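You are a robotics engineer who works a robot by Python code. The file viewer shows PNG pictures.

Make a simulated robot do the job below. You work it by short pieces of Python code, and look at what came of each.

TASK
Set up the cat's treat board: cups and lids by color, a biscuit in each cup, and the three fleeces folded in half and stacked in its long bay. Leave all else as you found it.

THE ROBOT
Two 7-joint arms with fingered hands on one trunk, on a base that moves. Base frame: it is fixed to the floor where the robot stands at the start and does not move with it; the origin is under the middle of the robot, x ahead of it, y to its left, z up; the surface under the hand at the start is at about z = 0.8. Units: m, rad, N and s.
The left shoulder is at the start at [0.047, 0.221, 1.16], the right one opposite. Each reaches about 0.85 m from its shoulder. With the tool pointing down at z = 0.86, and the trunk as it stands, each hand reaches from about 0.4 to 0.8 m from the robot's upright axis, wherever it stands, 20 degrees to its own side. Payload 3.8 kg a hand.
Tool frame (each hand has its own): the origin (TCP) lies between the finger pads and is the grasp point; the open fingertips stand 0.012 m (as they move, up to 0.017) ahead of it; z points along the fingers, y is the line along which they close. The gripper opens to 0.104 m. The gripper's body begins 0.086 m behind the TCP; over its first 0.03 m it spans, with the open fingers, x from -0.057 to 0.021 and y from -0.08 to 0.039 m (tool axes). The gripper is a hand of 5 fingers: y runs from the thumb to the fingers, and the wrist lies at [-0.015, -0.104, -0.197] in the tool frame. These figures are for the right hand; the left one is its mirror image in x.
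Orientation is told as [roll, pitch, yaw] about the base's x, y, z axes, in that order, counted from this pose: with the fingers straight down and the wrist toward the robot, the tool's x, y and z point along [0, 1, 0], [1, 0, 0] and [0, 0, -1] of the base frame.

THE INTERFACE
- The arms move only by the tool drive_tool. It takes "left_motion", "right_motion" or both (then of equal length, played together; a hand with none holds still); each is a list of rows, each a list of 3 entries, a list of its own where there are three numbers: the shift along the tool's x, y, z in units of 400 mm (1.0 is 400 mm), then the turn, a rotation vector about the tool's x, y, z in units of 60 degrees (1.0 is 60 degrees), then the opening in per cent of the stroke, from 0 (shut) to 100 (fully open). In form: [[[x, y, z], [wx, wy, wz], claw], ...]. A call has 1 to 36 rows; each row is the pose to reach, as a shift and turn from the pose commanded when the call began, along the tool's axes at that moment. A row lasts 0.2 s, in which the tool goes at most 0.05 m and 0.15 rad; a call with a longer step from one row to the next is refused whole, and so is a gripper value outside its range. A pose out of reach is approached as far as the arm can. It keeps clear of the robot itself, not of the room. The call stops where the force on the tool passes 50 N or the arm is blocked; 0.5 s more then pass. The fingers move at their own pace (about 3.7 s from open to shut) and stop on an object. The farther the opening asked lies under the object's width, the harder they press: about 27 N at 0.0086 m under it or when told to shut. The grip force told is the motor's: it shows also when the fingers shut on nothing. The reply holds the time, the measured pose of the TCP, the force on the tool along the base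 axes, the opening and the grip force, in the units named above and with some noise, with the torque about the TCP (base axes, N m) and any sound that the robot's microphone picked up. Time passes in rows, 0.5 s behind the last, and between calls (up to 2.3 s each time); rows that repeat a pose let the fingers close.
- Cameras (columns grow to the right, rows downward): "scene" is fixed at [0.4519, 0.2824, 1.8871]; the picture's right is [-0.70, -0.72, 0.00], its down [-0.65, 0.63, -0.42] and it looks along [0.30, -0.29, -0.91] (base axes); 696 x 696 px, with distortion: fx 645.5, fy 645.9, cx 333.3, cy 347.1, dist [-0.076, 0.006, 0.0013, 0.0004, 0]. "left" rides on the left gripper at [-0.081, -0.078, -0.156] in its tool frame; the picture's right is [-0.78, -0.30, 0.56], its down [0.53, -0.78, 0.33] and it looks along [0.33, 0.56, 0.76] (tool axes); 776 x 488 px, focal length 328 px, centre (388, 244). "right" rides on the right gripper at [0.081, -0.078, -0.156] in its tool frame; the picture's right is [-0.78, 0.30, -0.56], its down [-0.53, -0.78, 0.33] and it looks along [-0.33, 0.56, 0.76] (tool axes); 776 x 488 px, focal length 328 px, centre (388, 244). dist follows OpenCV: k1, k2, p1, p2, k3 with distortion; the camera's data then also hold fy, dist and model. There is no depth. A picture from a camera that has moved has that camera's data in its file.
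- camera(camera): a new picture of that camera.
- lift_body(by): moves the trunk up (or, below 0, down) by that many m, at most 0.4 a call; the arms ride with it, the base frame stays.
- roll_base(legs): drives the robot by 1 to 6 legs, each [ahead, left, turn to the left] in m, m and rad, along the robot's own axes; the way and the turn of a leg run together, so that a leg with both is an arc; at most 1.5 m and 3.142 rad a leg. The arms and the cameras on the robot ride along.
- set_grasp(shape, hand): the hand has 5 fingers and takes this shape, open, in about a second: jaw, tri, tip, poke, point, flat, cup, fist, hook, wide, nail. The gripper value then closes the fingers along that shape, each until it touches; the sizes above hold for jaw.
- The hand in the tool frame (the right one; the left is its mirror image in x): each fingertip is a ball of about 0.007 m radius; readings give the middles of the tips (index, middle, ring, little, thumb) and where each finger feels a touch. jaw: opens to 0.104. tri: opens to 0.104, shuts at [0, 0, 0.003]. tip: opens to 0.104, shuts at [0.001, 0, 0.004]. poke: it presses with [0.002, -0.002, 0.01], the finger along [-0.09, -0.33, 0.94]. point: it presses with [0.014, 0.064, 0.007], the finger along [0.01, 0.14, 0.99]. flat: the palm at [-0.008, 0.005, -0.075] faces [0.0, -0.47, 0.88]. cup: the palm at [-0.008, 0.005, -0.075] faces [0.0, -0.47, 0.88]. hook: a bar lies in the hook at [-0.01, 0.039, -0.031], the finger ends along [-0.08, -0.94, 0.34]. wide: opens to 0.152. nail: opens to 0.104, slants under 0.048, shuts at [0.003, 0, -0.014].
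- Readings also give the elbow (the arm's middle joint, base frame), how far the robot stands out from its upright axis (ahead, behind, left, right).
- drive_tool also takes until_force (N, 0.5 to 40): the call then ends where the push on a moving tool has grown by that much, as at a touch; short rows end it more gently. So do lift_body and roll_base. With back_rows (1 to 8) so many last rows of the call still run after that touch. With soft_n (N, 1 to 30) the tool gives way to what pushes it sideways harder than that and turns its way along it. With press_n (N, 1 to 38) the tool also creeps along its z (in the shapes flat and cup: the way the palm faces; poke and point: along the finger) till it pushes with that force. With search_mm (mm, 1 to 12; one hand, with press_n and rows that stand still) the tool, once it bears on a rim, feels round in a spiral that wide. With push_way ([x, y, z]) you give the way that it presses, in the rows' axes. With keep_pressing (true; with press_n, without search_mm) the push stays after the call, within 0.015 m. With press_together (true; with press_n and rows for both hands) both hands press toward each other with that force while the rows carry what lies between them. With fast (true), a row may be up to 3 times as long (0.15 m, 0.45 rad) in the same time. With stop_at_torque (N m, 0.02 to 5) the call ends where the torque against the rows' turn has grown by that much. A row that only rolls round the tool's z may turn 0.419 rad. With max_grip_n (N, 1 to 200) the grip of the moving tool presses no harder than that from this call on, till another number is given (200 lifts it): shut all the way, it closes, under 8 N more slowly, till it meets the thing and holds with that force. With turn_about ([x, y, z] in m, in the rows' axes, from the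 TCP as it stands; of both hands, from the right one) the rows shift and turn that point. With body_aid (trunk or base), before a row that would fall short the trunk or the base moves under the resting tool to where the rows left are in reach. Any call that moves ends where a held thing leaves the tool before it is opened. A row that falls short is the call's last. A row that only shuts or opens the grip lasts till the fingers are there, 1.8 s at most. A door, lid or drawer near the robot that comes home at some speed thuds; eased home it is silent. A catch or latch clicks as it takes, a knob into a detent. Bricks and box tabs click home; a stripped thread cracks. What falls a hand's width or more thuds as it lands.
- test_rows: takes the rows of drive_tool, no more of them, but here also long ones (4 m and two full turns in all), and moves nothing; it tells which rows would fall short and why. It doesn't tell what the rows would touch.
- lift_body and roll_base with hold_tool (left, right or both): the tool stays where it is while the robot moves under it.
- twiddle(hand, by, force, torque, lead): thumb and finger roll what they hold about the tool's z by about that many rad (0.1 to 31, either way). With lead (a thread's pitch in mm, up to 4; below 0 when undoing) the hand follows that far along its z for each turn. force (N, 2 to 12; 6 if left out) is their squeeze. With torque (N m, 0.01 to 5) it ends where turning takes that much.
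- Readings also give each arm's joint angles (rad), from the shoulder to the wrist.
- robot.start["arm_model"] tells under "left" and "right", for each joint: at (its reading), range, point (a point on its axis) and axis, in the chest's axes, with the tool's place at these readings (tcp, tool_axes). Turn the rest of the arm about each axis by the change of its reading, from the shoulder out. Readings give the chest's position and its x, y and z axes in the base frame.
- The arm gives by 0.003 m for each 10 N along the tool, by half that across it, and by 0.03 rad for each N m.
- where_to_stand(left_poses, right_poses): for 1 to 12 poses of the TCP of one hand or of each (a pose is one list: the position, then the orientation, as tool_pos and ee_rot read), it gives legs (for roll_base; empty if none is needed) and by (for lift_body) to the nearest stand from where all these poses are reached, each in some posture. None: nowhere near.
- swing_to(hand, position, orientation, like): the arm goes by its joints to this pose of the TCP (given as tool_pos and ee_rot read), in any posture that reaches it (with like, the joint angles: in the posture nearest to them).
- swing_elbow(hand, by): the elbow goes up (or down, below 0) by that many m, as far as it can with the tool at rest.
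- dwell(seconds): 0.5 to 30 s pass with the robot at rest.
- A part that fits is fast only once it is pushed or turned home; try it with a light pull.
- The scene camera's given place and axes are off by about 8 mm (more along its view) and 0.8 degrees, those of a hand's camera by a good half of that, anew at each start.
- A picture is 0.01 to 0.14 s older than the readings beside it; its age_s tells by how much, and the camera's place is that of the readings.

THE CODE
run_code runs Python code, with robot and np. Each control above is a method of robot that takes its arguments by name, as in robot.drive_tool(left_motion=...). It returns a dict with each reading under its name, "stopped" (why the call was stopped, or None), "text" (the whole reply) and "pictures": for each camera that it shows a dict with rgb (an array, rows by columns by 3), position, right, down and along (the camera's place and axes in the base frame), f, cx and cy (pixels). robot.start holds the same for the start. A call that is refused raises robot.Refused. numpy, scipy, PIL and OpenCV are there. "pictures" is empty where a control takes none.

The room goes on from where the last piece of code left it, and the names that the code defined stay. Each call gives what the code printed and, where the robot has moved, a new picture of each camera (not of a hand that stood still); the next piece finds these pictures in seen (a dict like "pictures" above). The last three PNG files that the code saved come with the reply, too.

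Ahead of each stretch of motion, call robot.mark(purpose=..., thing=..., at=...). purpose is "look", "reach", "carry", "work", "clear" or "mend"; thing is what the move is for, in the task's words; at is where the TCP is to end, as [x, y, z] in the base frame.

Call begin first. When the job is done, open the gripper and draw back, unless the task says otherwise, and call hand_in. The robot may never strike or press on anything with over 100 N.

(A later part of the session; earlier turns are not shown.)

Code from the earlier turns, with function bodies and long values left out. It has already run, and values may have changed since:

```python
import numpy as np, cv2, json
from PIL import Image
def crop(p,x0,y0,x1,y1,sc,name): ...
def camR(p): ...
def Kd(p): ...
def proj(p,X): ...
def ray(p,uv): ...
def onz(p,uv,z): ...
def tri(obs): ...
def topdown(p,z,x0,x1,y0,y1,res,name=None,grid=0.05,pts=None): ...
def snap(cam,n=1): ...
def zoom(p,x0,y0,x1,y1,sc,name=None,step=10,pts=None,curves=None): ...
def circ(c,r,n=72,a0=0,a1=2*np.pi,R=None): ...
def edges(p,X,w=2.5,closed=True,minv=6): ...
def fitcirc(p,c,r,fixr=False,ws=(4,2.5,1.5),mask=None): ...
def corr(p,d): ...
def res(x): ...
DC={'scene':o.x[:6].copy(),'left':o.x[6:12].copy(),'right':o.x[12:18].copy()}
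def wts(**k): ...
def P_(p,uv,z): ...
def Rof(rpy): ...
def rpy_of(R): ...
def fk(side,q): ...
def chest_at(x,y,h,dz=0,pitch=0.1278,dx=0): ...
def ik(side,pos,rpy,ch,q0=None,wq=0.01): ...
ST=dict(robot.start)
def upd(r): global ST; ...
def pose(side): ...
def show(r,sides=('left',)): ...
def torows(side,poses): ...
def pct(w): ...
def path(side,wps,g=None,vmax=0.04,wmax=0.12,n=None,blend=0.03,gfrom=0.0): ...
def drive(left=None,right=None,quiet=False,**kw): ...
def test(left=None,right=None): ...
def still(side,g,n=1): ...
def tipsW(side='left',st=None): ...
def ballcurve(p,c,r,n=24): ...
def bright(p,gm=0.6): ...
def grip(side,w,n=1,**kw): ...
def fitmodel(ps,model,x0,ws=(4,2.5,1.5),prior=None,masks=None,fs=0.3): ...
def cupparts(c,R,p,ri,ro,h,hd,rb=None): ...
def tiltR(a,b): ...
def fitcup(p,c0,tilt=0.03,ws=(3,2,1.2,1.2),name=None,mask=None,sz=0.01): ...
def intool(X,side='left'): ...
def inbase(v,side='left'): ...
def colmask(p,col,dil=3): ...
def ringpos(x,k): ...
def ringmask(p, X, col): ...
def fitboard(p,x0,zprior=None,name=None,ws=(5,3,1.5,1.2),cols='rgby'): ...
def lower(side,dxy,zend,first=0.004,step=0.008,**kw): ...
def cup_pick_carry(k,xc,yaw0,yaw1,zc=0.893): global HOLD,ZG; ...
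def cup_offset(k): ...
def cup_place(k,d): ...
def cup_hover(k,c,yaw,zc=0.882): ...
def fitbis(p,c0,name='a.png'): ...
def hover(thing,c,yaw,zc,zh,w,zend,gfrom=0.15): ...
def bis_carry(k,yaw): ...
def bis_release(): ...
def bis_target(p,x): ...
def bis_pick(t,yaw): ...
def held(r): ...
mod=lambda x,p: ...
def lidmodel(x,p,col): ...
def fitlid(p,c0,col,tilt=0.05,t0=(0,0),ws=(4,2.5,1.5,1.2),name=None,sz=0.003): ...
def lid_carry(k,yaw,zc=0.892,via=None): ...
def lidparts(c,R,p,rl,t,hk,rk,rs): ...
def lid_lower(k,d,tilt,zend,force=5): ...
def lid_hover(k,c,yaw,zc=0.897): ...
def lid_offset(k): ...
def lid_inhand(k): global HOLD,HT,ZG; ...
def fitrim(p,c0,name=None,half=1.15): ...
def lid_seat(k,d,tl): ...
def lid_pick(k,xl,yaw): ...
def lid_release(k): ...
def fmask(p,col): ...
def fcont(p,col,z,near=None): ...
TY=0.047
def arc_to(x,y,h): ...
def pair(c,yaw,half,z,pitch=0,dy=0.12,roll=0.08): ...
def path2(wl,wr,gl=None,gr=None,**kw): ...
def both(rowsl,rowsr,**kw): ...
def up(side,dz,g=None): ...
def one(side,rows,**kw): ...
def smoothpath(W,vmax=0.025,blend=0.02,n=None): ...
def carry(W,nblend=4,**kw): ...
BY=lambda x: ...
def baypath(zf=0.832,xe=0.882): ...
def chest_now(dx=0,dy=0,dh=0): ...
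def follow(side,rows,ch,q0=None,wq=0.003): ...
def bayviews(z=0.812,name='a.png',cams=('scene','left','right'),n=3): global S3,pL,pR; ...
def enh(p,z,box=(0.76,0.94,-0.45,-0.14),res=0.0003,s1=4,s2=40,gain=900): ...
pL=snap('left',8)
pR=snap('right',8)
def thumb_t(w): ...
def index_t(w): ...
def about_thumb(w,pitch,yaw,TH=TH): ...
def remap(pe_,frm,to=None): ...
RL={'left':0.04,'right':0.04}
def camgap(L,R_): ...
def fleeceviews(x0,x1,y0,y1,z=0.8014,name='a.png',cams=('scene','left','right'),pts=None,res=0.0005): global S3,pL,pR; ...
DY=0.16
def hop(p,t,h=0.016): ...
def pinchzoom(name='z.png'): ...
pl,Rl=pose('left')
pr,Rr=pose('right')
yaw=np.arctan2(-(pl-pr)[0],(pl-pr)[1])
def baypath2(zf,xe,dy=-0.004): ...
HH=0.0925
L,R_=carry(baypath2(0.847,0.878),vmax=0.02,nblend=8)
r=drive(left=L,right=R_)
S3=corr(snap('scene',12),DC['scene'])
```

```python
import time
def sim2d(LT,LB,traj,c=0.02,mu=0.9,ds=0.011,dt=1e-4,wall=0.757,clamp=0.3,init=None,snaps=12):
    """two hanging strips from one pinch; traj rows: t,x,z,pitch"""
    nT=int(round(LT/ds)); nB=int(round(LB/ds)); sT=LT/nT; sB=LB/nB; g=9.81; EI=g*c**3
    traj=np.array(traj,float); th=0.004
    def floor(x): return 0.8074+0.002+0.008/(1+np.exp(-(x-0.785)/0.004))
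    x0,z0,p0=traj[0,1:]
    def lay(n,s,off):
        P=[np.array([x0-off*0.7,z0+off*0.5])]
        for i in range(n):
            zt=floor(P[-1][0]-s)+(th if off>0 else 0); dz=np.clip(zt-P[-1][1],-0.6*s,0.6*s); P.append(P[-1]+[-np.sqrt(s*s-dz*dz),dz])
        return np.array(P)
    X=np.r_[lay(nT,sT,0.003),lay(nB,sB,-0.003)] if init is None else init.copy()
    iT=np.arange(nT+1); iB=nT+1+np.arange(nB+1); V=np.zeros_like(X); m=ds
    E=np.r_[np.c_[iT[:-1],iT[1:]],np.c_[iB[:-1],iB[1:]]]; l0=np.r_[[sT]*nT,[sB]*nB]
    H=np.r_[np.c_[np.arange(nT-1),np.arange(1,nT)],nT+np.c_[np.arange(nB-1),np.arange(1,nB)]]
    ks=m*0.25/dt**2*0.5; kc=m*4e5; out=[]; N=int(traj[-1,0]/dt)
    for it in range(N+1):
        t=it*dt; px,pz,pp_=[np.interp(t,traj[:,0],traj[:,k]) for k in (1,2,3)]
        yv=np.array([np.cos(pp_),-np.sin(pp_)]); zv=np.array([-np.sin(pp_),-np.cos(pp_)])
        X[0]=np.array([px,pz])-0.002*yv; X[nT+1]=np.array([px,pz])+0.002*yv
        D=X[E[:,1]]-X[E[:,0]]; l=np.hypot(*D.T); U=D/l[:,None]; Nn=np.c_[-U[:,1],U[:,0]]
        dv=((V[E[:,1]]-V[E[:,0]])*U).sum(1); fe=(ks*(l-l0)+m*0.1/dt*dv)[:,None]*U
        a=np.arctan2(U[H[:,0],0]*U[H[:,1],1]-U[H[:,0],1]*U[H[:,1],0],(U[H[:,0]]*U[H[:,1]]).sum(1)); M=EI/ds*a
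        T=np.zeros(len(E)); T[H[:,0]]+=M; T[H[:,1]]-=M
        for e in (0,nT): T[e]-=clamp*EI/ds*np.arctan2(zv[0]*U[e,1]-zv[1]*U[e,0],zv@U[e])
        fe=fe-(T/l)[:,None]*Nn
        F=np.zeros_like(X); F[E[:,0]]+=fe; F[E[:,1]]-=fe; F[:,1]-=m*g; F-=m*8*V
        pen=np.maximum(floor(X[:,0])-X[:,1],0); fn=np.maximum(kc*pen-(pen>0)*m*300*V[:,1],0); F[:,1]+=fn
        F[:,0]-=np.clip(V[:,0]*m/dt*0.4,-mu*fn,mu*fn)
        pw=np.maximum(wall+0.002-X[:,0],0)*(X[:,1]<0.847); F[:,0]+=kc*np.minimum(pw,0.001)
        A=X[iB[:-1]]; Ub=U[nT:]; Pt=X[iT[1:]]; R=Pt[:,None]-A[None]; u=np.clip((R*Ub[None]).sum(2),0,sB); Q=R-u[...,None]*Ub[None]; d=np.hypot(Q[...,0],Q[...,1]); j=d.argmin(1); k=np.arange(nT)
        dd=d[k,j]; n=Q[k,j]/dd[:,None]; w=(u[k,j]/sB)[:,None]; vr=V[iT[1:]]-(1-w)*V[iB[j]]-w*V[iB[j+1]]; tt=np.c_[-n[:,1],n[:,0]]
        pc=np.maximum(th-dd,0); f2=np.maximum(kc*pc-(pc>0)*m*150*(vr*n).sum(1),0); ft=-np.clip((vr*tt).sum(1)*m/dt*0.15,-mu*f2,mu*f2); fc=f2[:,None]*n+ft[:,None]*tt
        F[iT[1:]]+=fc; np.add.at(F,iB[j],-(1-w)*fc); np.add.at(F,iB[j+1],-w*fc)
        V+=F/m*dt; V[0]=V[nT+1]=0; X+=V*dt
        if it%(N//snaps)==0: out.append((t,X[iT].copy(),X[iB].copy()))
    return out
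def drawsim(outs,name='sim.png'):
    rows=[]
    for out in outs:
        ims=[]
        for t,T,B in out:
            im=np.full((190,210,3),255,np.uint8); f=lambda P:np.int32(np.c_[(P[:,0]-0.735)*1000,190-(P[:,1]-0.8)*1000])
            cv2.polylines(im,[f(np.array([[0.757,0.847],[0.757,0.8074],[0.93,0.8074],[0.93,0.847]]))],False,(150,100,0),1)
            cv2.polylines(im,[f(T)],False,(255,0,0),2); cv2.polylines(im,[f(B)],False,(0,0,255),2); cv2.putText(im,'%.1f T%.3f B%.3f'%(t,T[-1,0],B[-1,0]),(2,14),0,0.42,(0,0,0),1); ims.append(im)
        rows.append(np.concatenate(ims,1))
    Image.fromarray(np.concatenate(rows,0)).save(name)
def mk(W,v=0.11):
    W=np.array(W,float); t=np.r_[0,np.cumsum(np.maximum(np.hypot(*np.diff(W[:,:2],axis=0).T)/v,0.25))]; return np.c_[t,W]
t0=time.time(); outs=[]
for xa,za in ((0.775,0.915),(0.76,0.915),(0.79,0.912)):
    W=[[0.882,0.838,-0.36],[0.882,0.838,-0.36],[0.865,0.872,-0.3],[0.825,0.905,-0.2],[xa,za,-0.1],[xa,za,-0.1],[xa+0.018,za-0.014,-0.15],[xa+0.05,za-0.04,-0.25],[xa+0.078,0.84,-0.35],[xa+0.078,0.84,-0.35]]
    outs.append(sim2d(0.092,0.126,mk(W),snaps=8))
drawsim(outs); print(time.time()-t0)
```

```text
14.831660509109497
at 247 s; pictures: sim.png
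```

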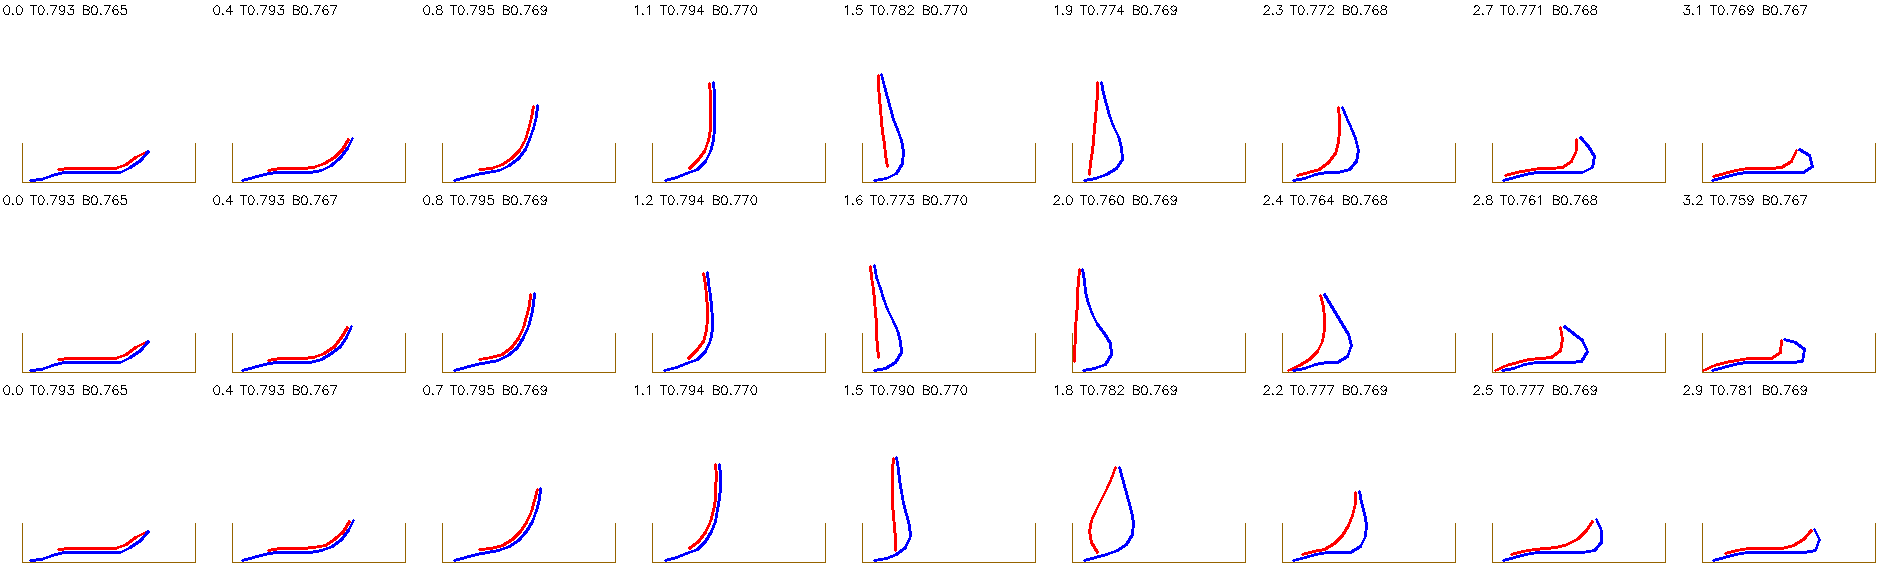

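```python
def relay(xs,zs,xa,za,xe,ze=0.842):
    return [[xs,zs,-0.36],[xs,zs,-0.36],[xs-0.003,zs+0.03,-0.3],[xs-0.025,za-0.018,-0.22],[xa+0.028,za,-0.15],[xa,za,-0.12],[xa,za,-0.12],[xa+0.018,za-0.014,-0.17],[xa+0.048,za-0.04,-0.26],[xe,ze,-0.35],[xe,ze,-0.35]]
outs=[]
for LT,LB,a in ((0.081,0.113,(0.8755,0.8427,0.795,0.907,0.862)),(0.097,0.134,(0.88,0.842,0.793,0.914,0.868)),(0.093,0.131,(0.884,0.8415,0.791,0.921,0.873))):
    outs.append(sim2d(LT,LB,mk(relay(*a)),snaps=9))
drawsim(outs)
```

```text
at 247 s; pictures: none, as the robot has not moved
```

View /workdir/runs/start0/sim.png

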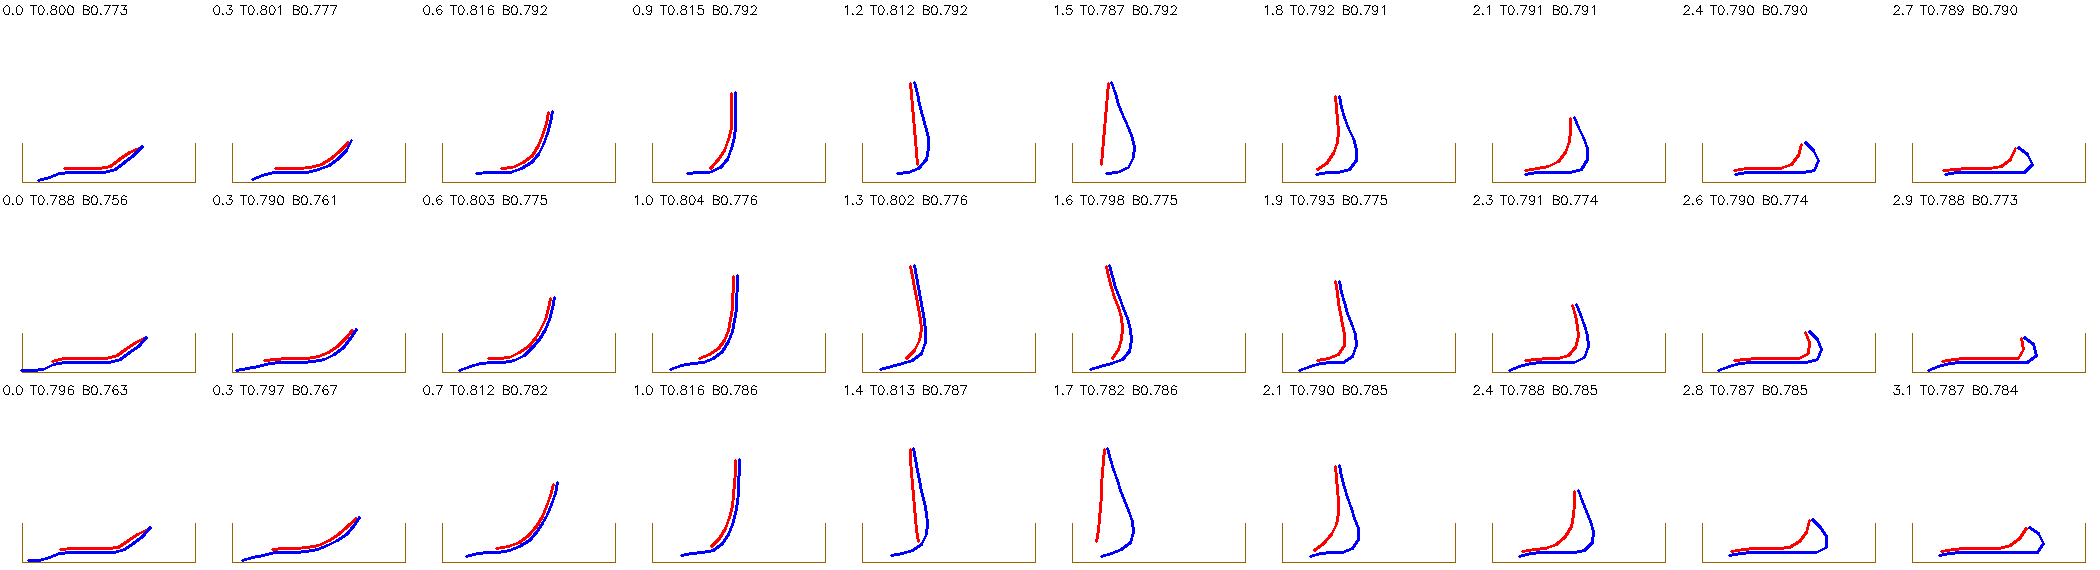

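```python
def ori(s,pitch,yaw=TY): return pair([0,0],yaw,HH,0,pitch,DY,RL[s])[s][1]
pl,Rl=pose('left'); pr,Rr=pose('right')
wl=[([0.8725,pl[1]-0.0003,0.874],ori('left',-0.32)),([0.851,pl[1]-0.0012,0.894],ori('left',-0.26)),([0.823,pl[1]-0.0025,0.911],ori('left',-0.2)),([0.795,pl[1]-0.0035,0.911],ori('left',-0.15))]
wr=[([0.881,pr[1]-0.0003,0.876],ori('right',-0.32)),([0.859,pr[1]-0.0012,0.905],ori('right',-0.26)),([0.823,pr[1]-0.002,0.924],ori('right',-0.2)),([0.794,pr[1]-0.0028,0.924],ori('right',-0.15))]
L,R_=path2(wl,wr,vmax=0.015,blend=0.015)
print(len(L),camgap(L,R_),[round(np.linalg.norm(a[0]-b[0]),4) for a,b in zip(L,R_)]); t=test(left=L,right=R_); print(t)
if t.startswith('every'):
    robot.mark(purpose='mend',thing='purple fleece: even the two hems',at=[0.867,-0.299,0.845])
    r=drive(left=L,right=R_)
    snap('left',1); bayviews(0.818,'a.png')
```

```text
12 0.06245668216696835 [np.float64(0.1849), np.float64(0.1849), np.float64(0.1849), np.float64(0.185), np.float64(0.185), np.float64(0.1851), np.float64(0.1849), np.float64(0.1847), np.float64(0.1846), np.float64(0.1845), np.float64(0.1845), np.float64(0.1845)]
every row is in reach
left fingertips at the last pose, as now bent (base frame): [[0.798, -0.219, 0.906], [0.806, -0.201, 0.911], [0.784, -0.181, 0.975], [0.784, -0.169, 0.979], [0.791, -0.207, 0.91]]
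right fingertips at the last pose, as now bent (base frame): [[0.795, -0.381, 0.92], [0.803, -0.4, 0.924], [0.785, -0.42, 0.988], [0.786, -0.432, 0.993], [0.783, -0.393, 0.921]]
t 249.9 stopped: None
  left pos [0.795, -0.2082, 0.9108] rot [-0.016, -0.154, -0.114] F [0.4, 0.0, -0.6] w 0.0024 gf 27.1 elbow [0.421, 0.0151, 1.1591]
  right pos [0.794, -0.3917, 0.9228] rot [0.014, -0.154, 0.201] F [-0.3, 0.2, 0.2] w 0.0038 gf 27.3 elbow [0.4261, -0.621, 0.9631]
  # left joints allow a turn about the tool's z of: [1.396, -0.698]
  # right joints allow a turn about the tool's z of: [1.222, -1.047]
at 250 s; pictures: scene, right, left, a.png
```

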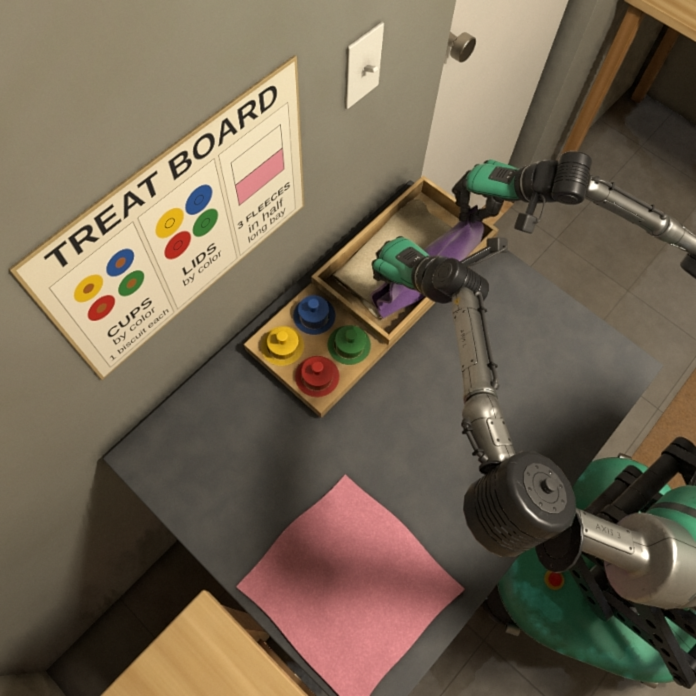

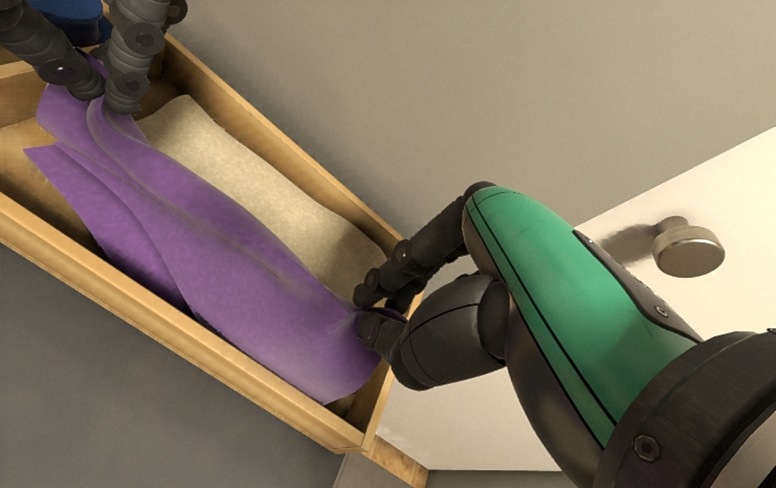

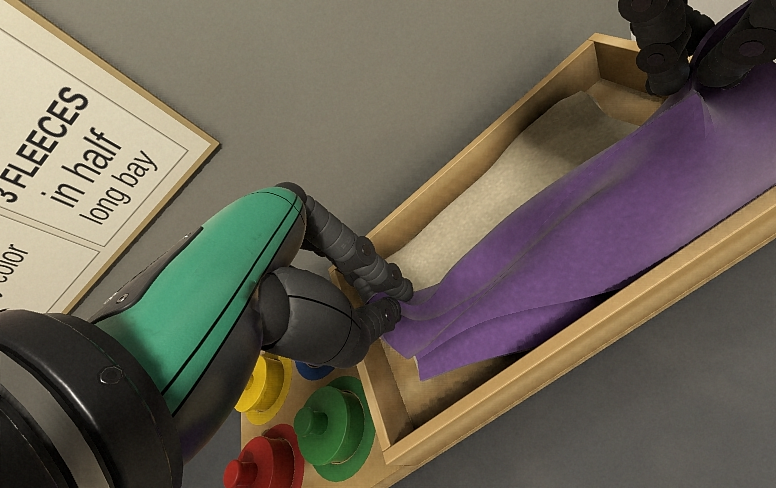

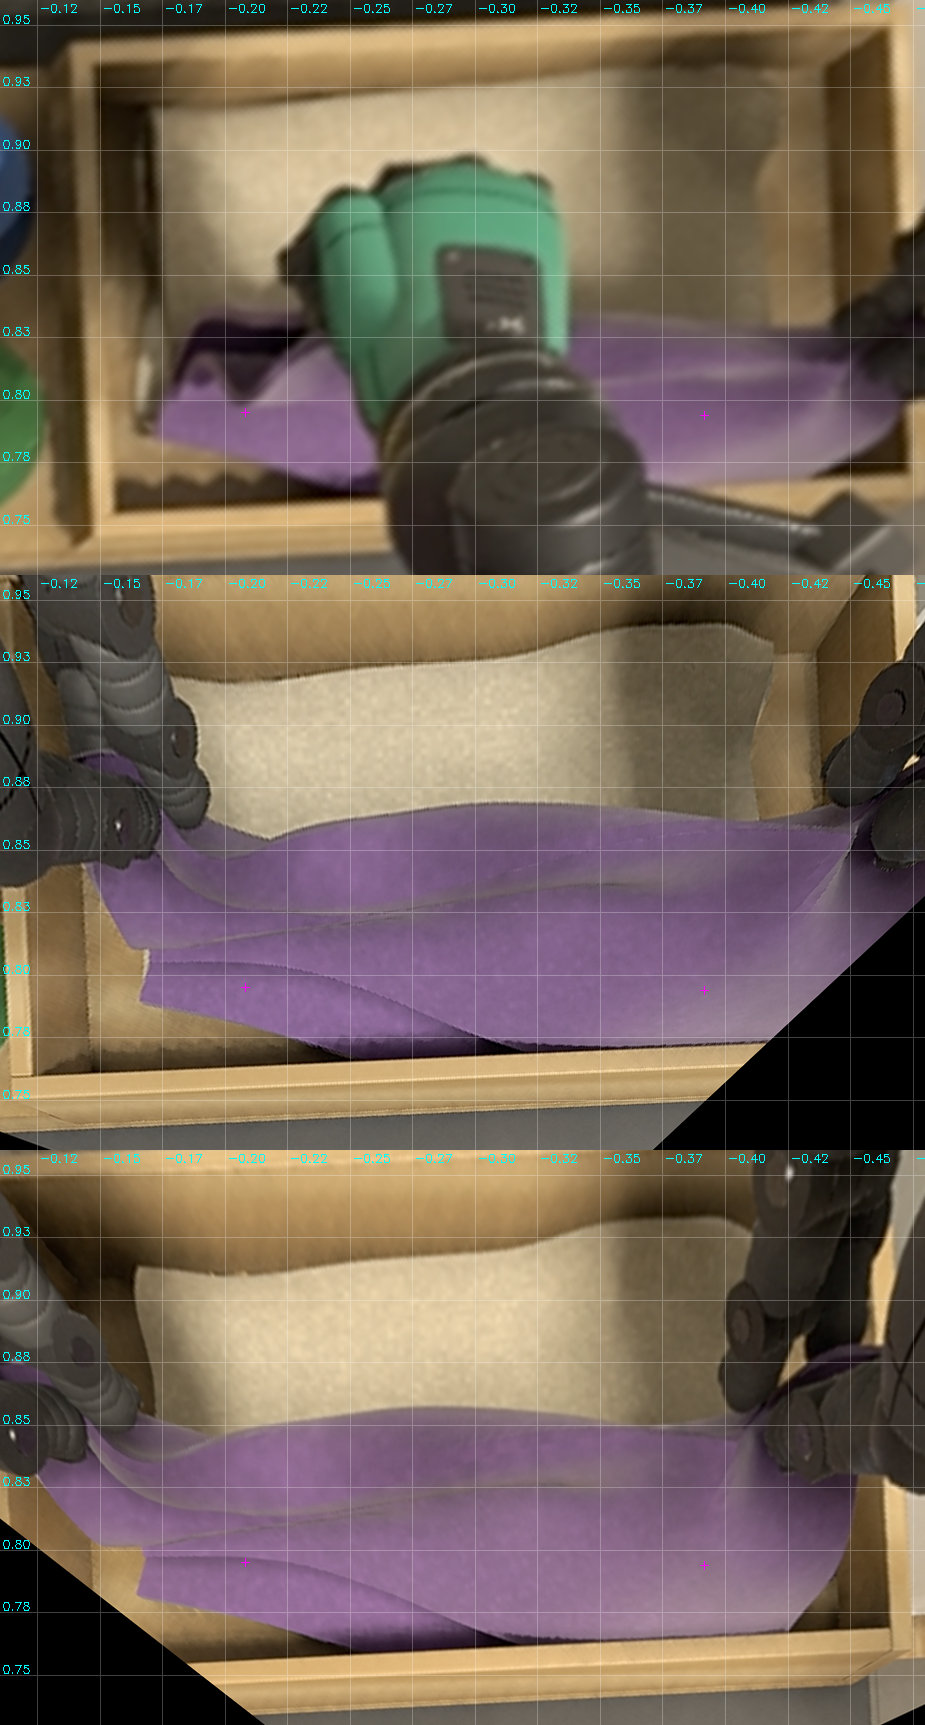

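```python
pl,Rl=pose('left'); pr,Rr=pose('right')
wl=[([0.813,pl[1]+0.001,0.900],ori('left',-0.2)),([0.844,pl[1]+0.0025,0.873],ori('left',-0.28)),([0.868,pl[1]+0.0045,0.845],ori('left',-0.35))]
wr=[([0.813,pr[1]+0.0005,0.909],ori('right',-0.2)),([0.843,pr[1]+0.002,0.878],ori('right',-0.28)),([0.868,pr[1]+0.003,0.845],ori('right',-0.35))]
L,R_=path2(wl,wr,vmax=0.014,blend=0.015)
print(len(L),camgap(L,R_),[float(round(np.linalg.norm(a[0]-b[0]),4)) for a,b in zip(L,R_)]); t=test(left=L,right=R_); print(t)
if t.startswith('every'):
    r=drive(left=L,right=R_)
    snap('left',1); bayviews(0.82,'a.png')
```

```text
11 0.061641665690496276 [0.1839, 0.1841, 0.1842, 0.1842, 0.1841, 0.184, 0.1841, 0.1844, 0.1847, 0.1849, 0.185]
every row is in reach
left fingertips at the last pose, as now bent (base frame): [[0.872, -0.214, 0.841], [0.878, -0.196, 0.847], [0.845, -0.177, 0.906], [0.843, -0.165, 0.91], [0.864, -0.202, 0.843]]
right fingertips at the last pose, as now bent (base frame): [[0.868, -0.378, 0.842], [0.876, -0.397, 0.848], [0.847, -0.418, 0.907], [0.847, -0.43, 0.912], [0.857, -0.391, 0.84]]
t 252.6 stopped: None
  left pos [0.8676, -0.2039, 0.8446] rot [0.017, -0.345, -0.124] F [-0.6, 0.2, -0.4] w 0.0024 gf 27.5 elbow [0.4531, -0.0151, 1.11]
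  right pos [0.8669, -0.3887, 0.8457] rot [-0.021, -0.344, 0.22] F [-0.9, 0.4, 1.1] w 0.0038 gf 26.7 elbow [0.422, -0.593, 0.942]
  # left joints allow a turn about the tool's z of: [0.175, -0.349]
  # right joints allow a turn about the tool's z of: [1.047, -0.698]
at 253 s; pictures: scene, right, left, a.png
```

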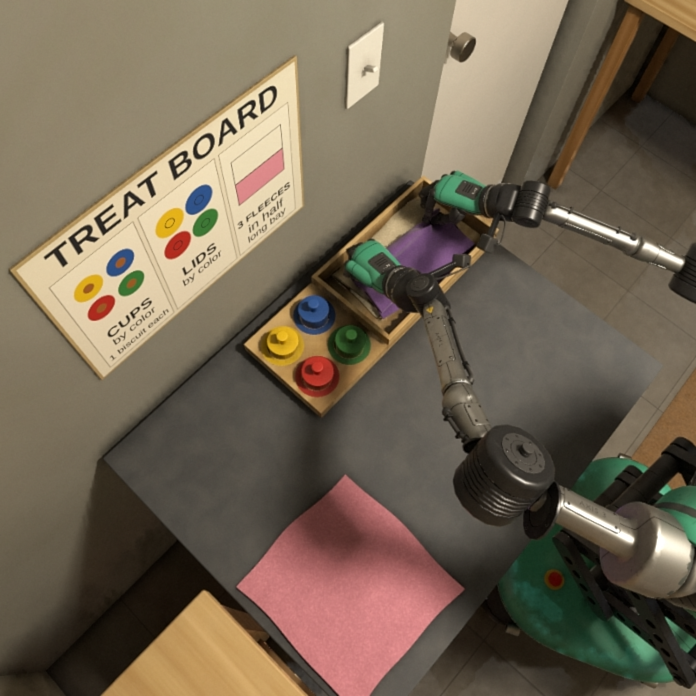

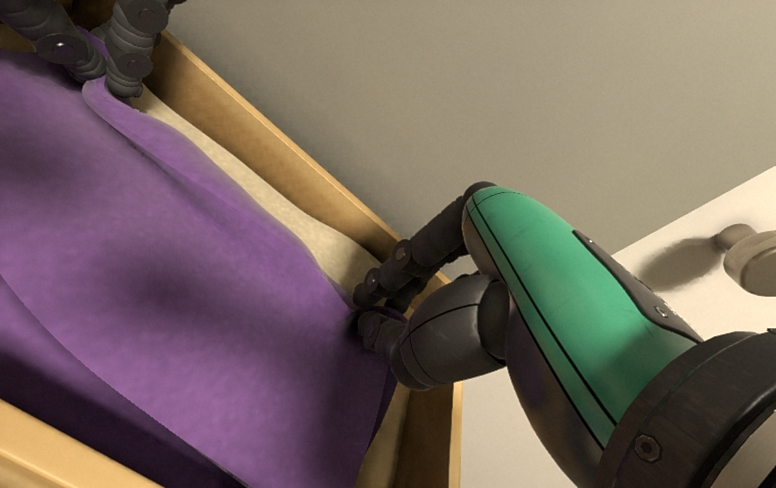

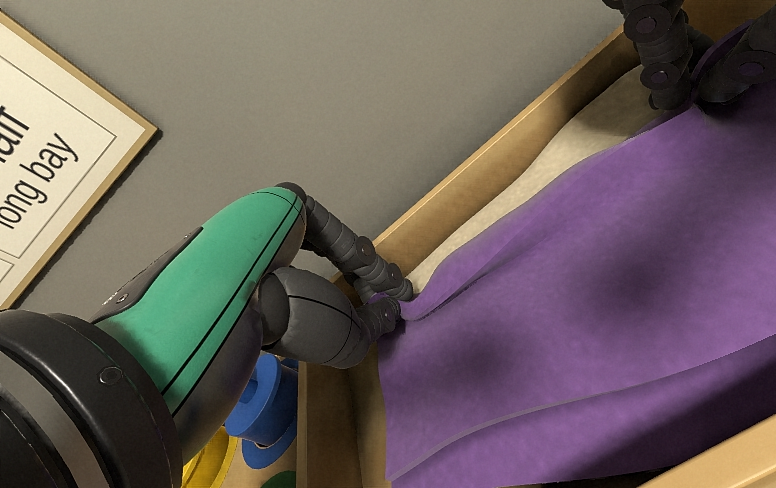

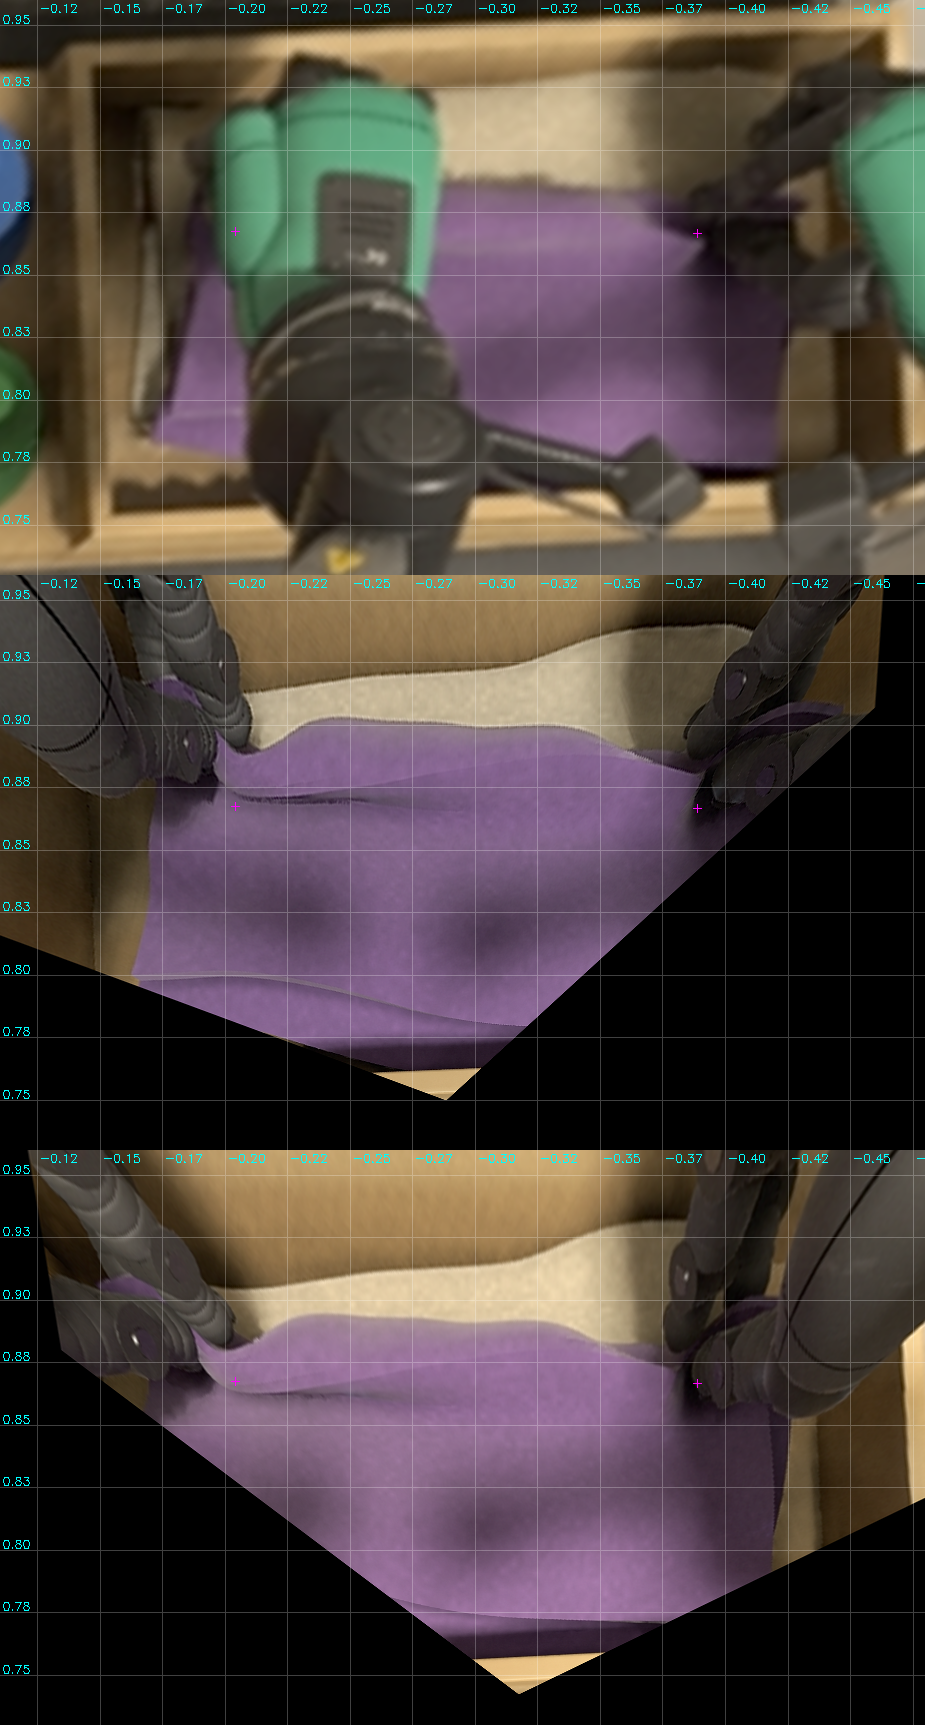

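```python
pl,Rl=pose('left'); pr,Rr=pose('right')
robot.mark(purpose='clear',thing='purple fleece',at=[0.84,-0.297,0.92])
dx=[0.001,0.004,0.008,0.012,0.016,0.019,0.02,0.017,0.008,-0.006,-0.018,-0.022]
dz=[0,0,0,0,0,0.002,0.008,0.02,0.038,0.058,0.072,0.076]
L=[(pl+[a,0,b],Rl,pct(0.034)) for a,b in zip(dx,dz)]; R_=[(pr+[a,0,b],Rr,pct(0.034)) for a,b in zip(dx,dz)]
t=test(left=L,right=R_); print(t)
if t.startswith('every'):
    r=drive(left=L,right=R_)
    snap('left',1); bayviews(0.82,'a.png')
```

```text
every row is in reach
left fingertips at the last pose, as now bent (base frame): [[0.85, -0.215, 0.917], [0.856, -0.196, 0.923], [0.823, -0.177, 0.982], [0.822, -0.165, 0.986], [0.842, -0.203, 0.919]]
right fingertips at the last pose, as now bent (base frame): [[0.847, -0.378, 0.919], [0.855, -0.397, 0.924], [0.825, -0.418, 0.983], [0.825, -0.43, 0.988], [0.835, -0.39, 0.917]]
t 256.0 stopped: None
  left pos [0.8452, -0.2041, 0.9205] rot [0.019, -0.348, -0.122] F [0.2, 0.3, -0.9] w 0.0357 gf 0.0 elbow [0.4331, 0.0137, 1.1289]
  right pos [0.8462, -0.3895, 0.9211] rot [-0.021, -0.346, 0.218] F [-0.9, 0.4, 0.6] w 0.0322 gf 0.0 elbow [0.4271, -0.6129, 0.962]
  # left joints allow a turn about the tool's z of: [0.349, -0.698]
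  # right joints allow a turn about the tool's z of: [1.222, -1.047]
at 256 s; pictures: scene, right, left, a.png
```

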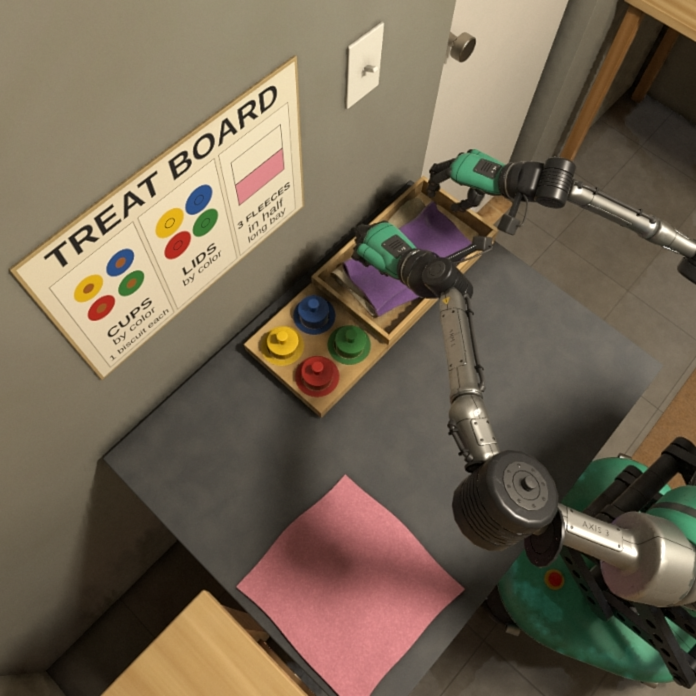

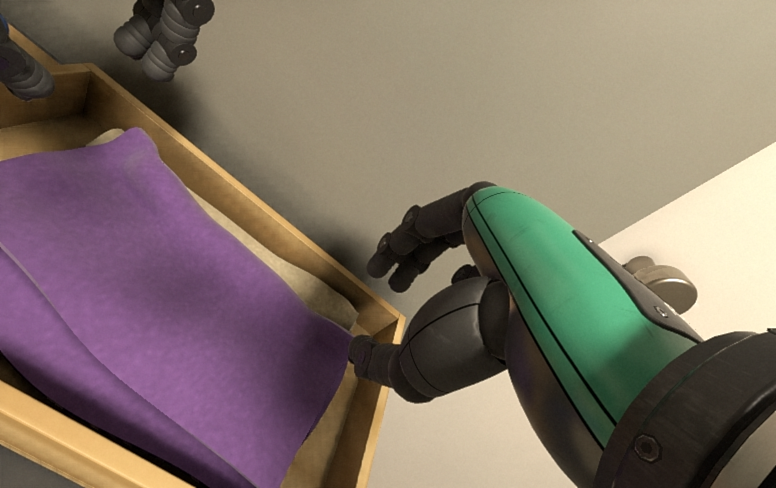

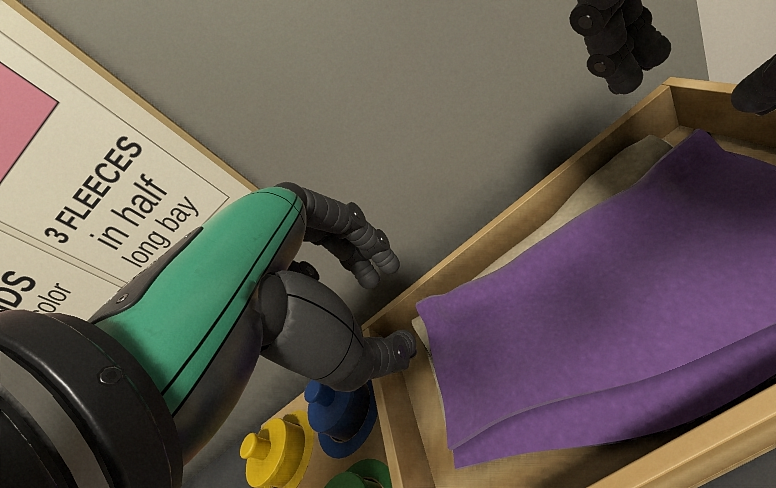

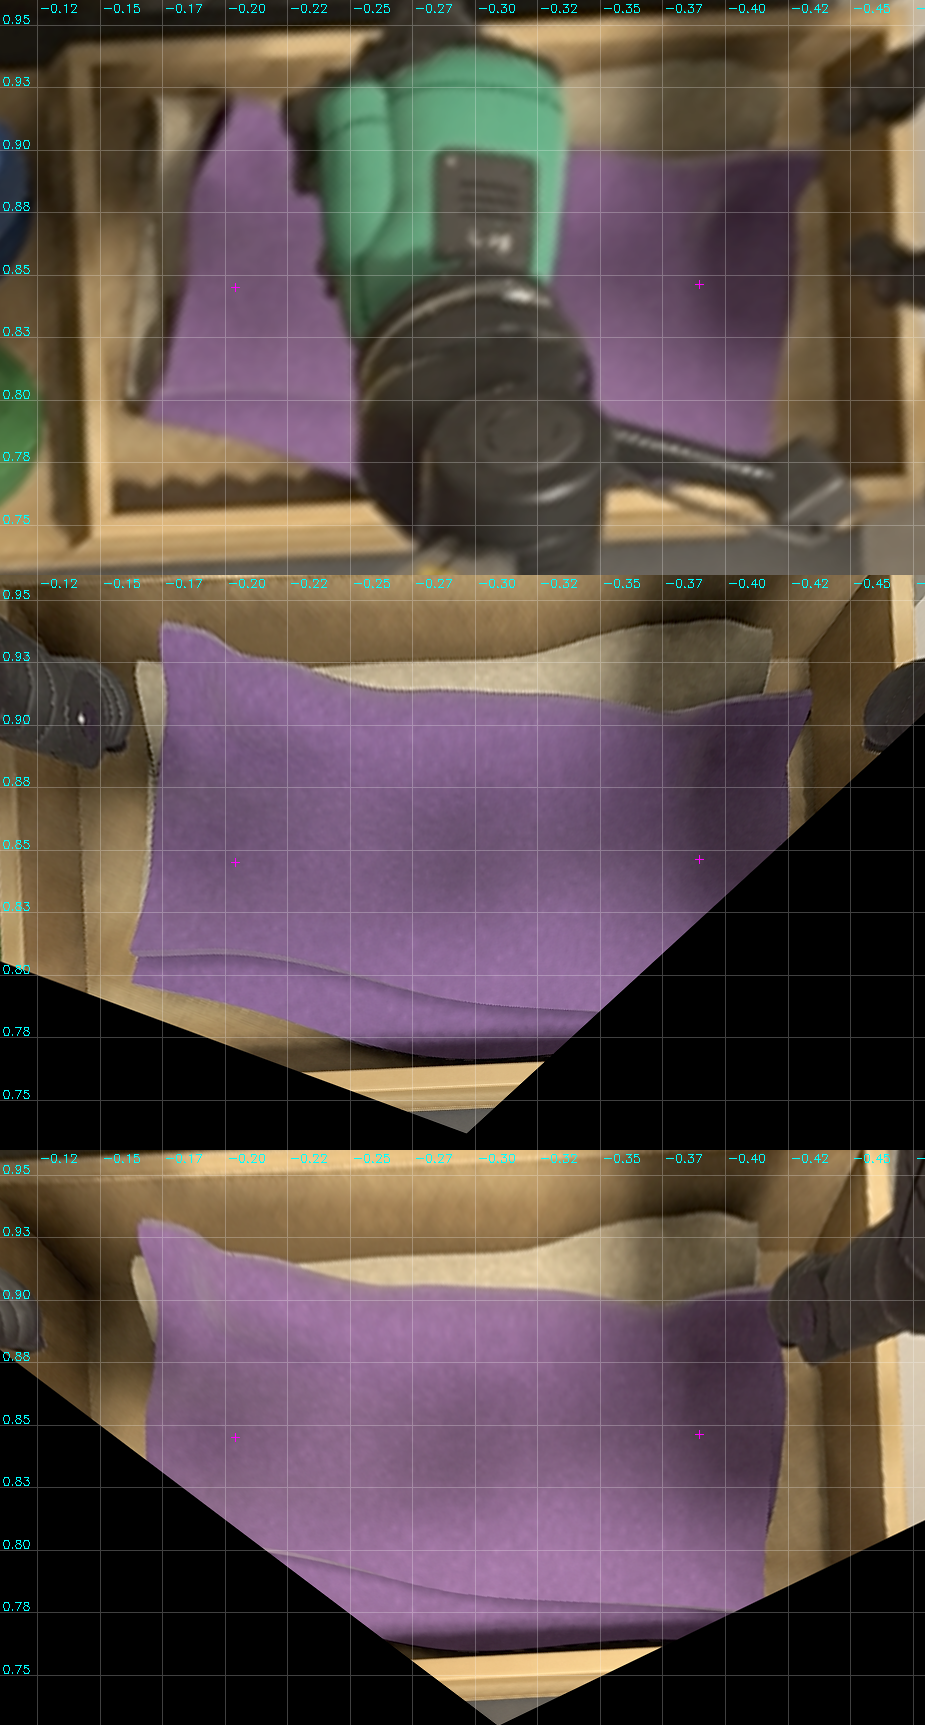

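```python
S3=corr(snap('scene',8),DC['scene'])
topdown(bright(S3,0.8),0.8014,0.30,0.70,0.04,0.50,0.0005,name='b.png',grid=0.025)
print(robot.start['stands out'])
PC=np.array([0.497,0.205]); PY=0.035; HH=0.096
x0,y0,h0=ST['robot x, y, heading']
for SP in [(-0.03,0.01,0.12),(-0.07,0.01,0.1),(-0.07,0.01,0.03),(-0.09,0.0,0.15)]:
    ch=chest_now(SP[0]-x0,SP[1]-y0,SP[2]-h0); print(SP)
    for s in ('left','right'):
        pre=pair(PC,PY,HH,0.92,0,DY,0.04)[s]; pp=pair(PC,PY,HH,0.812,0,DY,0.04)[s]
        rows=path(s,[remap(pre,SP),remap(pp,SP)],vmax=0.04)
        q,w,els=follow(s,rows,chest_now()); el=remap((els[-1],[0,0,0]),(x0,y0,h0),SP)[0]
        print('  ',s,q.round(2),round(w,4),el.round(3),remap(pre,SP)[0].round(3))
```

```text
[0.57, 0.32, 0.49, 0.5]
(-0.03, 0.01, 0.12)
   left [-0.85  2.03  0.93  2.02  1.2  -0.77  0.84] 0.0 [0.134 0.52  1.095] [ 0.655 -0.166  0.92 ]
   right [ 1.13  0.3  -0.98  1.88  0.41 -1.67  1.  ] 0.0 [ 0.311 -0.223  0.881] [ 0.621 -0.355  0.92 ]
(-0.07, 0.01, 0.1)
   left [-0.89  2.11  0.96  1.87  1.27 -0.74  0.78] 0.0 [0.125 0.506 1.098] [ 0.69  -0.162  0.92 ]
   right [ 1.18  0.25 -0.96  1.71  0.43 -1.59  0.93] 0.0 [ 0.276 -0.214  0.892] [ 0.661 -0.352  0.92 ]
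(-0.07, 0.01, 0.03)
   left [-0.84  1.97  0.92  1.94  1.23 -0.77  0.78] 0.0 [0.126 0.511 1.089] [ 0.676 -0.12   0.92 ]
   right [ 1.22  0.16 -1.    1.64  0.43 -1.56  0.91] 0.0 [ 0.266 -0.212  0.896] [ 0.66  -0.311  0.92 ]
(-0.09, 0.0, 0.15)
   left [-0.95  2.24  1.01  1.73  1.37 -0.7   0.69] 0.0 [0.114 0.486 1.099] [ 0.72  -0.188  0.92 ]
   right [ 1.19  0.27 -0.93  1.66  0.43 -1.56  0.92] 0.0 [ 0.269 -0.213  0.896] [ 0.681 -0.376  0.92 ]
at 256 s; pictures: b.png
```

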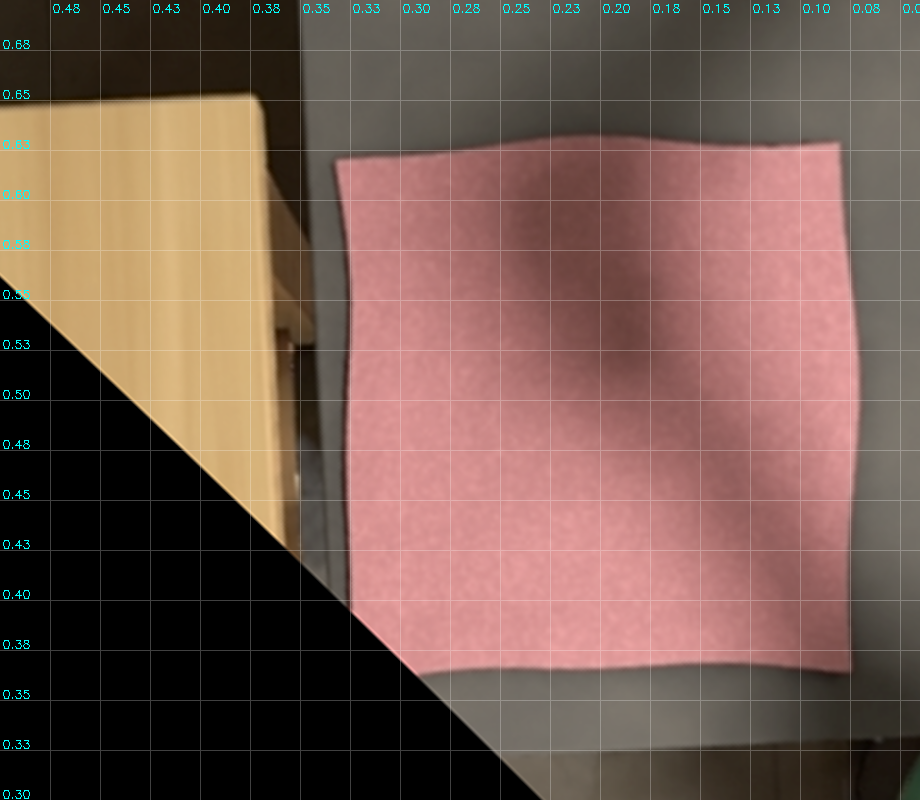

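```python
PC=np.array([0.4915,0.202]); PY=0.026; HH=0.102; DY=0.10; WP=0.066
SP=(-0.07,-0.005,0.11)
pre=pair(PC,PY,HH,0.92,0,DY,0.04); pp=pair(PC,PY,HH,0.812,0,DY,0.04)
L,R_=path2([remap(pre['left'],SP)],[remap(pre['right'],SP)],gl=pct(WP),gr=pct(WP),vmax=0.035)
ext={s:[(p,Rof(e),50) for p,e in [remap(pp[s],SP),remap(pair(PC+[0.033,0],PY,0.097,0.812,0,DY,0.04)[s],SP),remap(pair(PC+[0.033,0],PY,0.097,0.94,0,DY,0.04)[s],SP)]+[pair(w[:2],w[3],0.097,w[2],w[4],DY,0.04)[s] for w in baypath2(0.855,0.882)[1:]]] for s in ('left','right')}
t=test(left=L+ext['left'],right=R_+ext['right']); print(len(L),camgap(L,R_),t)
if t.startswith('every'):
    robot.mark(purpose='reach',thing='pink fleece',at=[float(PC[0]),float(PC[1]),0.8125])
    r=drive(left=L,right=R_)
    r=upd(robot.roll_base(legs=[arc_to(*SP)])); show(r,('left','right')); print(r['robot x, y, heading'])
    snap('left',1); fleeceviews(0.335,0.655,0.045,0.355)
```

```text
9 0.06259177389434424 every row is in reach
left fingertips at the last pose, as now bent (base frame): [[0.902, -0.208, 0.86], [0.902, -0.19, 0.86], [0.853, -0.171, 0.905], [0.85, -0.16, 0.91], [0.855, -0.196, 0.843]]
right fingertips at the last pose, as now bent (base frame): [[0.907, -0.378, 0.86], [0.91, -0.396, 0.86], [0.864, -0.42, 0.904], [0.862, -0.431, 0.91], [0.863, -0.394, 0.844]]
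t 258.3 stopped: None
  left pos [0.6913, -0.1497, 0.9206] rot [-0.04, -0.002, -0.276] F [-0.1, -0.2, -0.7] w 0.0644 gf 0.0 elbow [0.3531, 0.1028, 1.128]
  right pos [0.6551, -0.3505, 0.9208] rot [0.038, 0.002, -0.072] F [0.1, -0.2, 0.7] w 0.0661 gf 0.0 elbow [0.4229, -0.6409, 0.9659]
  # left joints allow a turn about the tool's z of: [1.92, -1.745]
  # right joints allow a turn about the tool's z of: [1.745, -2.443]
t 261.3 stopped: None
  left pos [0.4907, 0.31, 0.9185] rot [-0.038, 0.002, -0.068] F [0.0, 0.3, -1.0] w 0.0644 gf 0.1 elbow [0.0958, 0.4941, 1.1239]
  right pos [0.4963, 0.1058, 0.9184] rot [0.04, 0.005, 0.136] F [-0.2, -0.3, 0.5] w 0.0661 gf 0.1 elbow [0.3271, -0.217, 0.9688]
[-0.0666, 0.0015, 0.118]
at 261 s; pictures: scene, right, left, a.png
```

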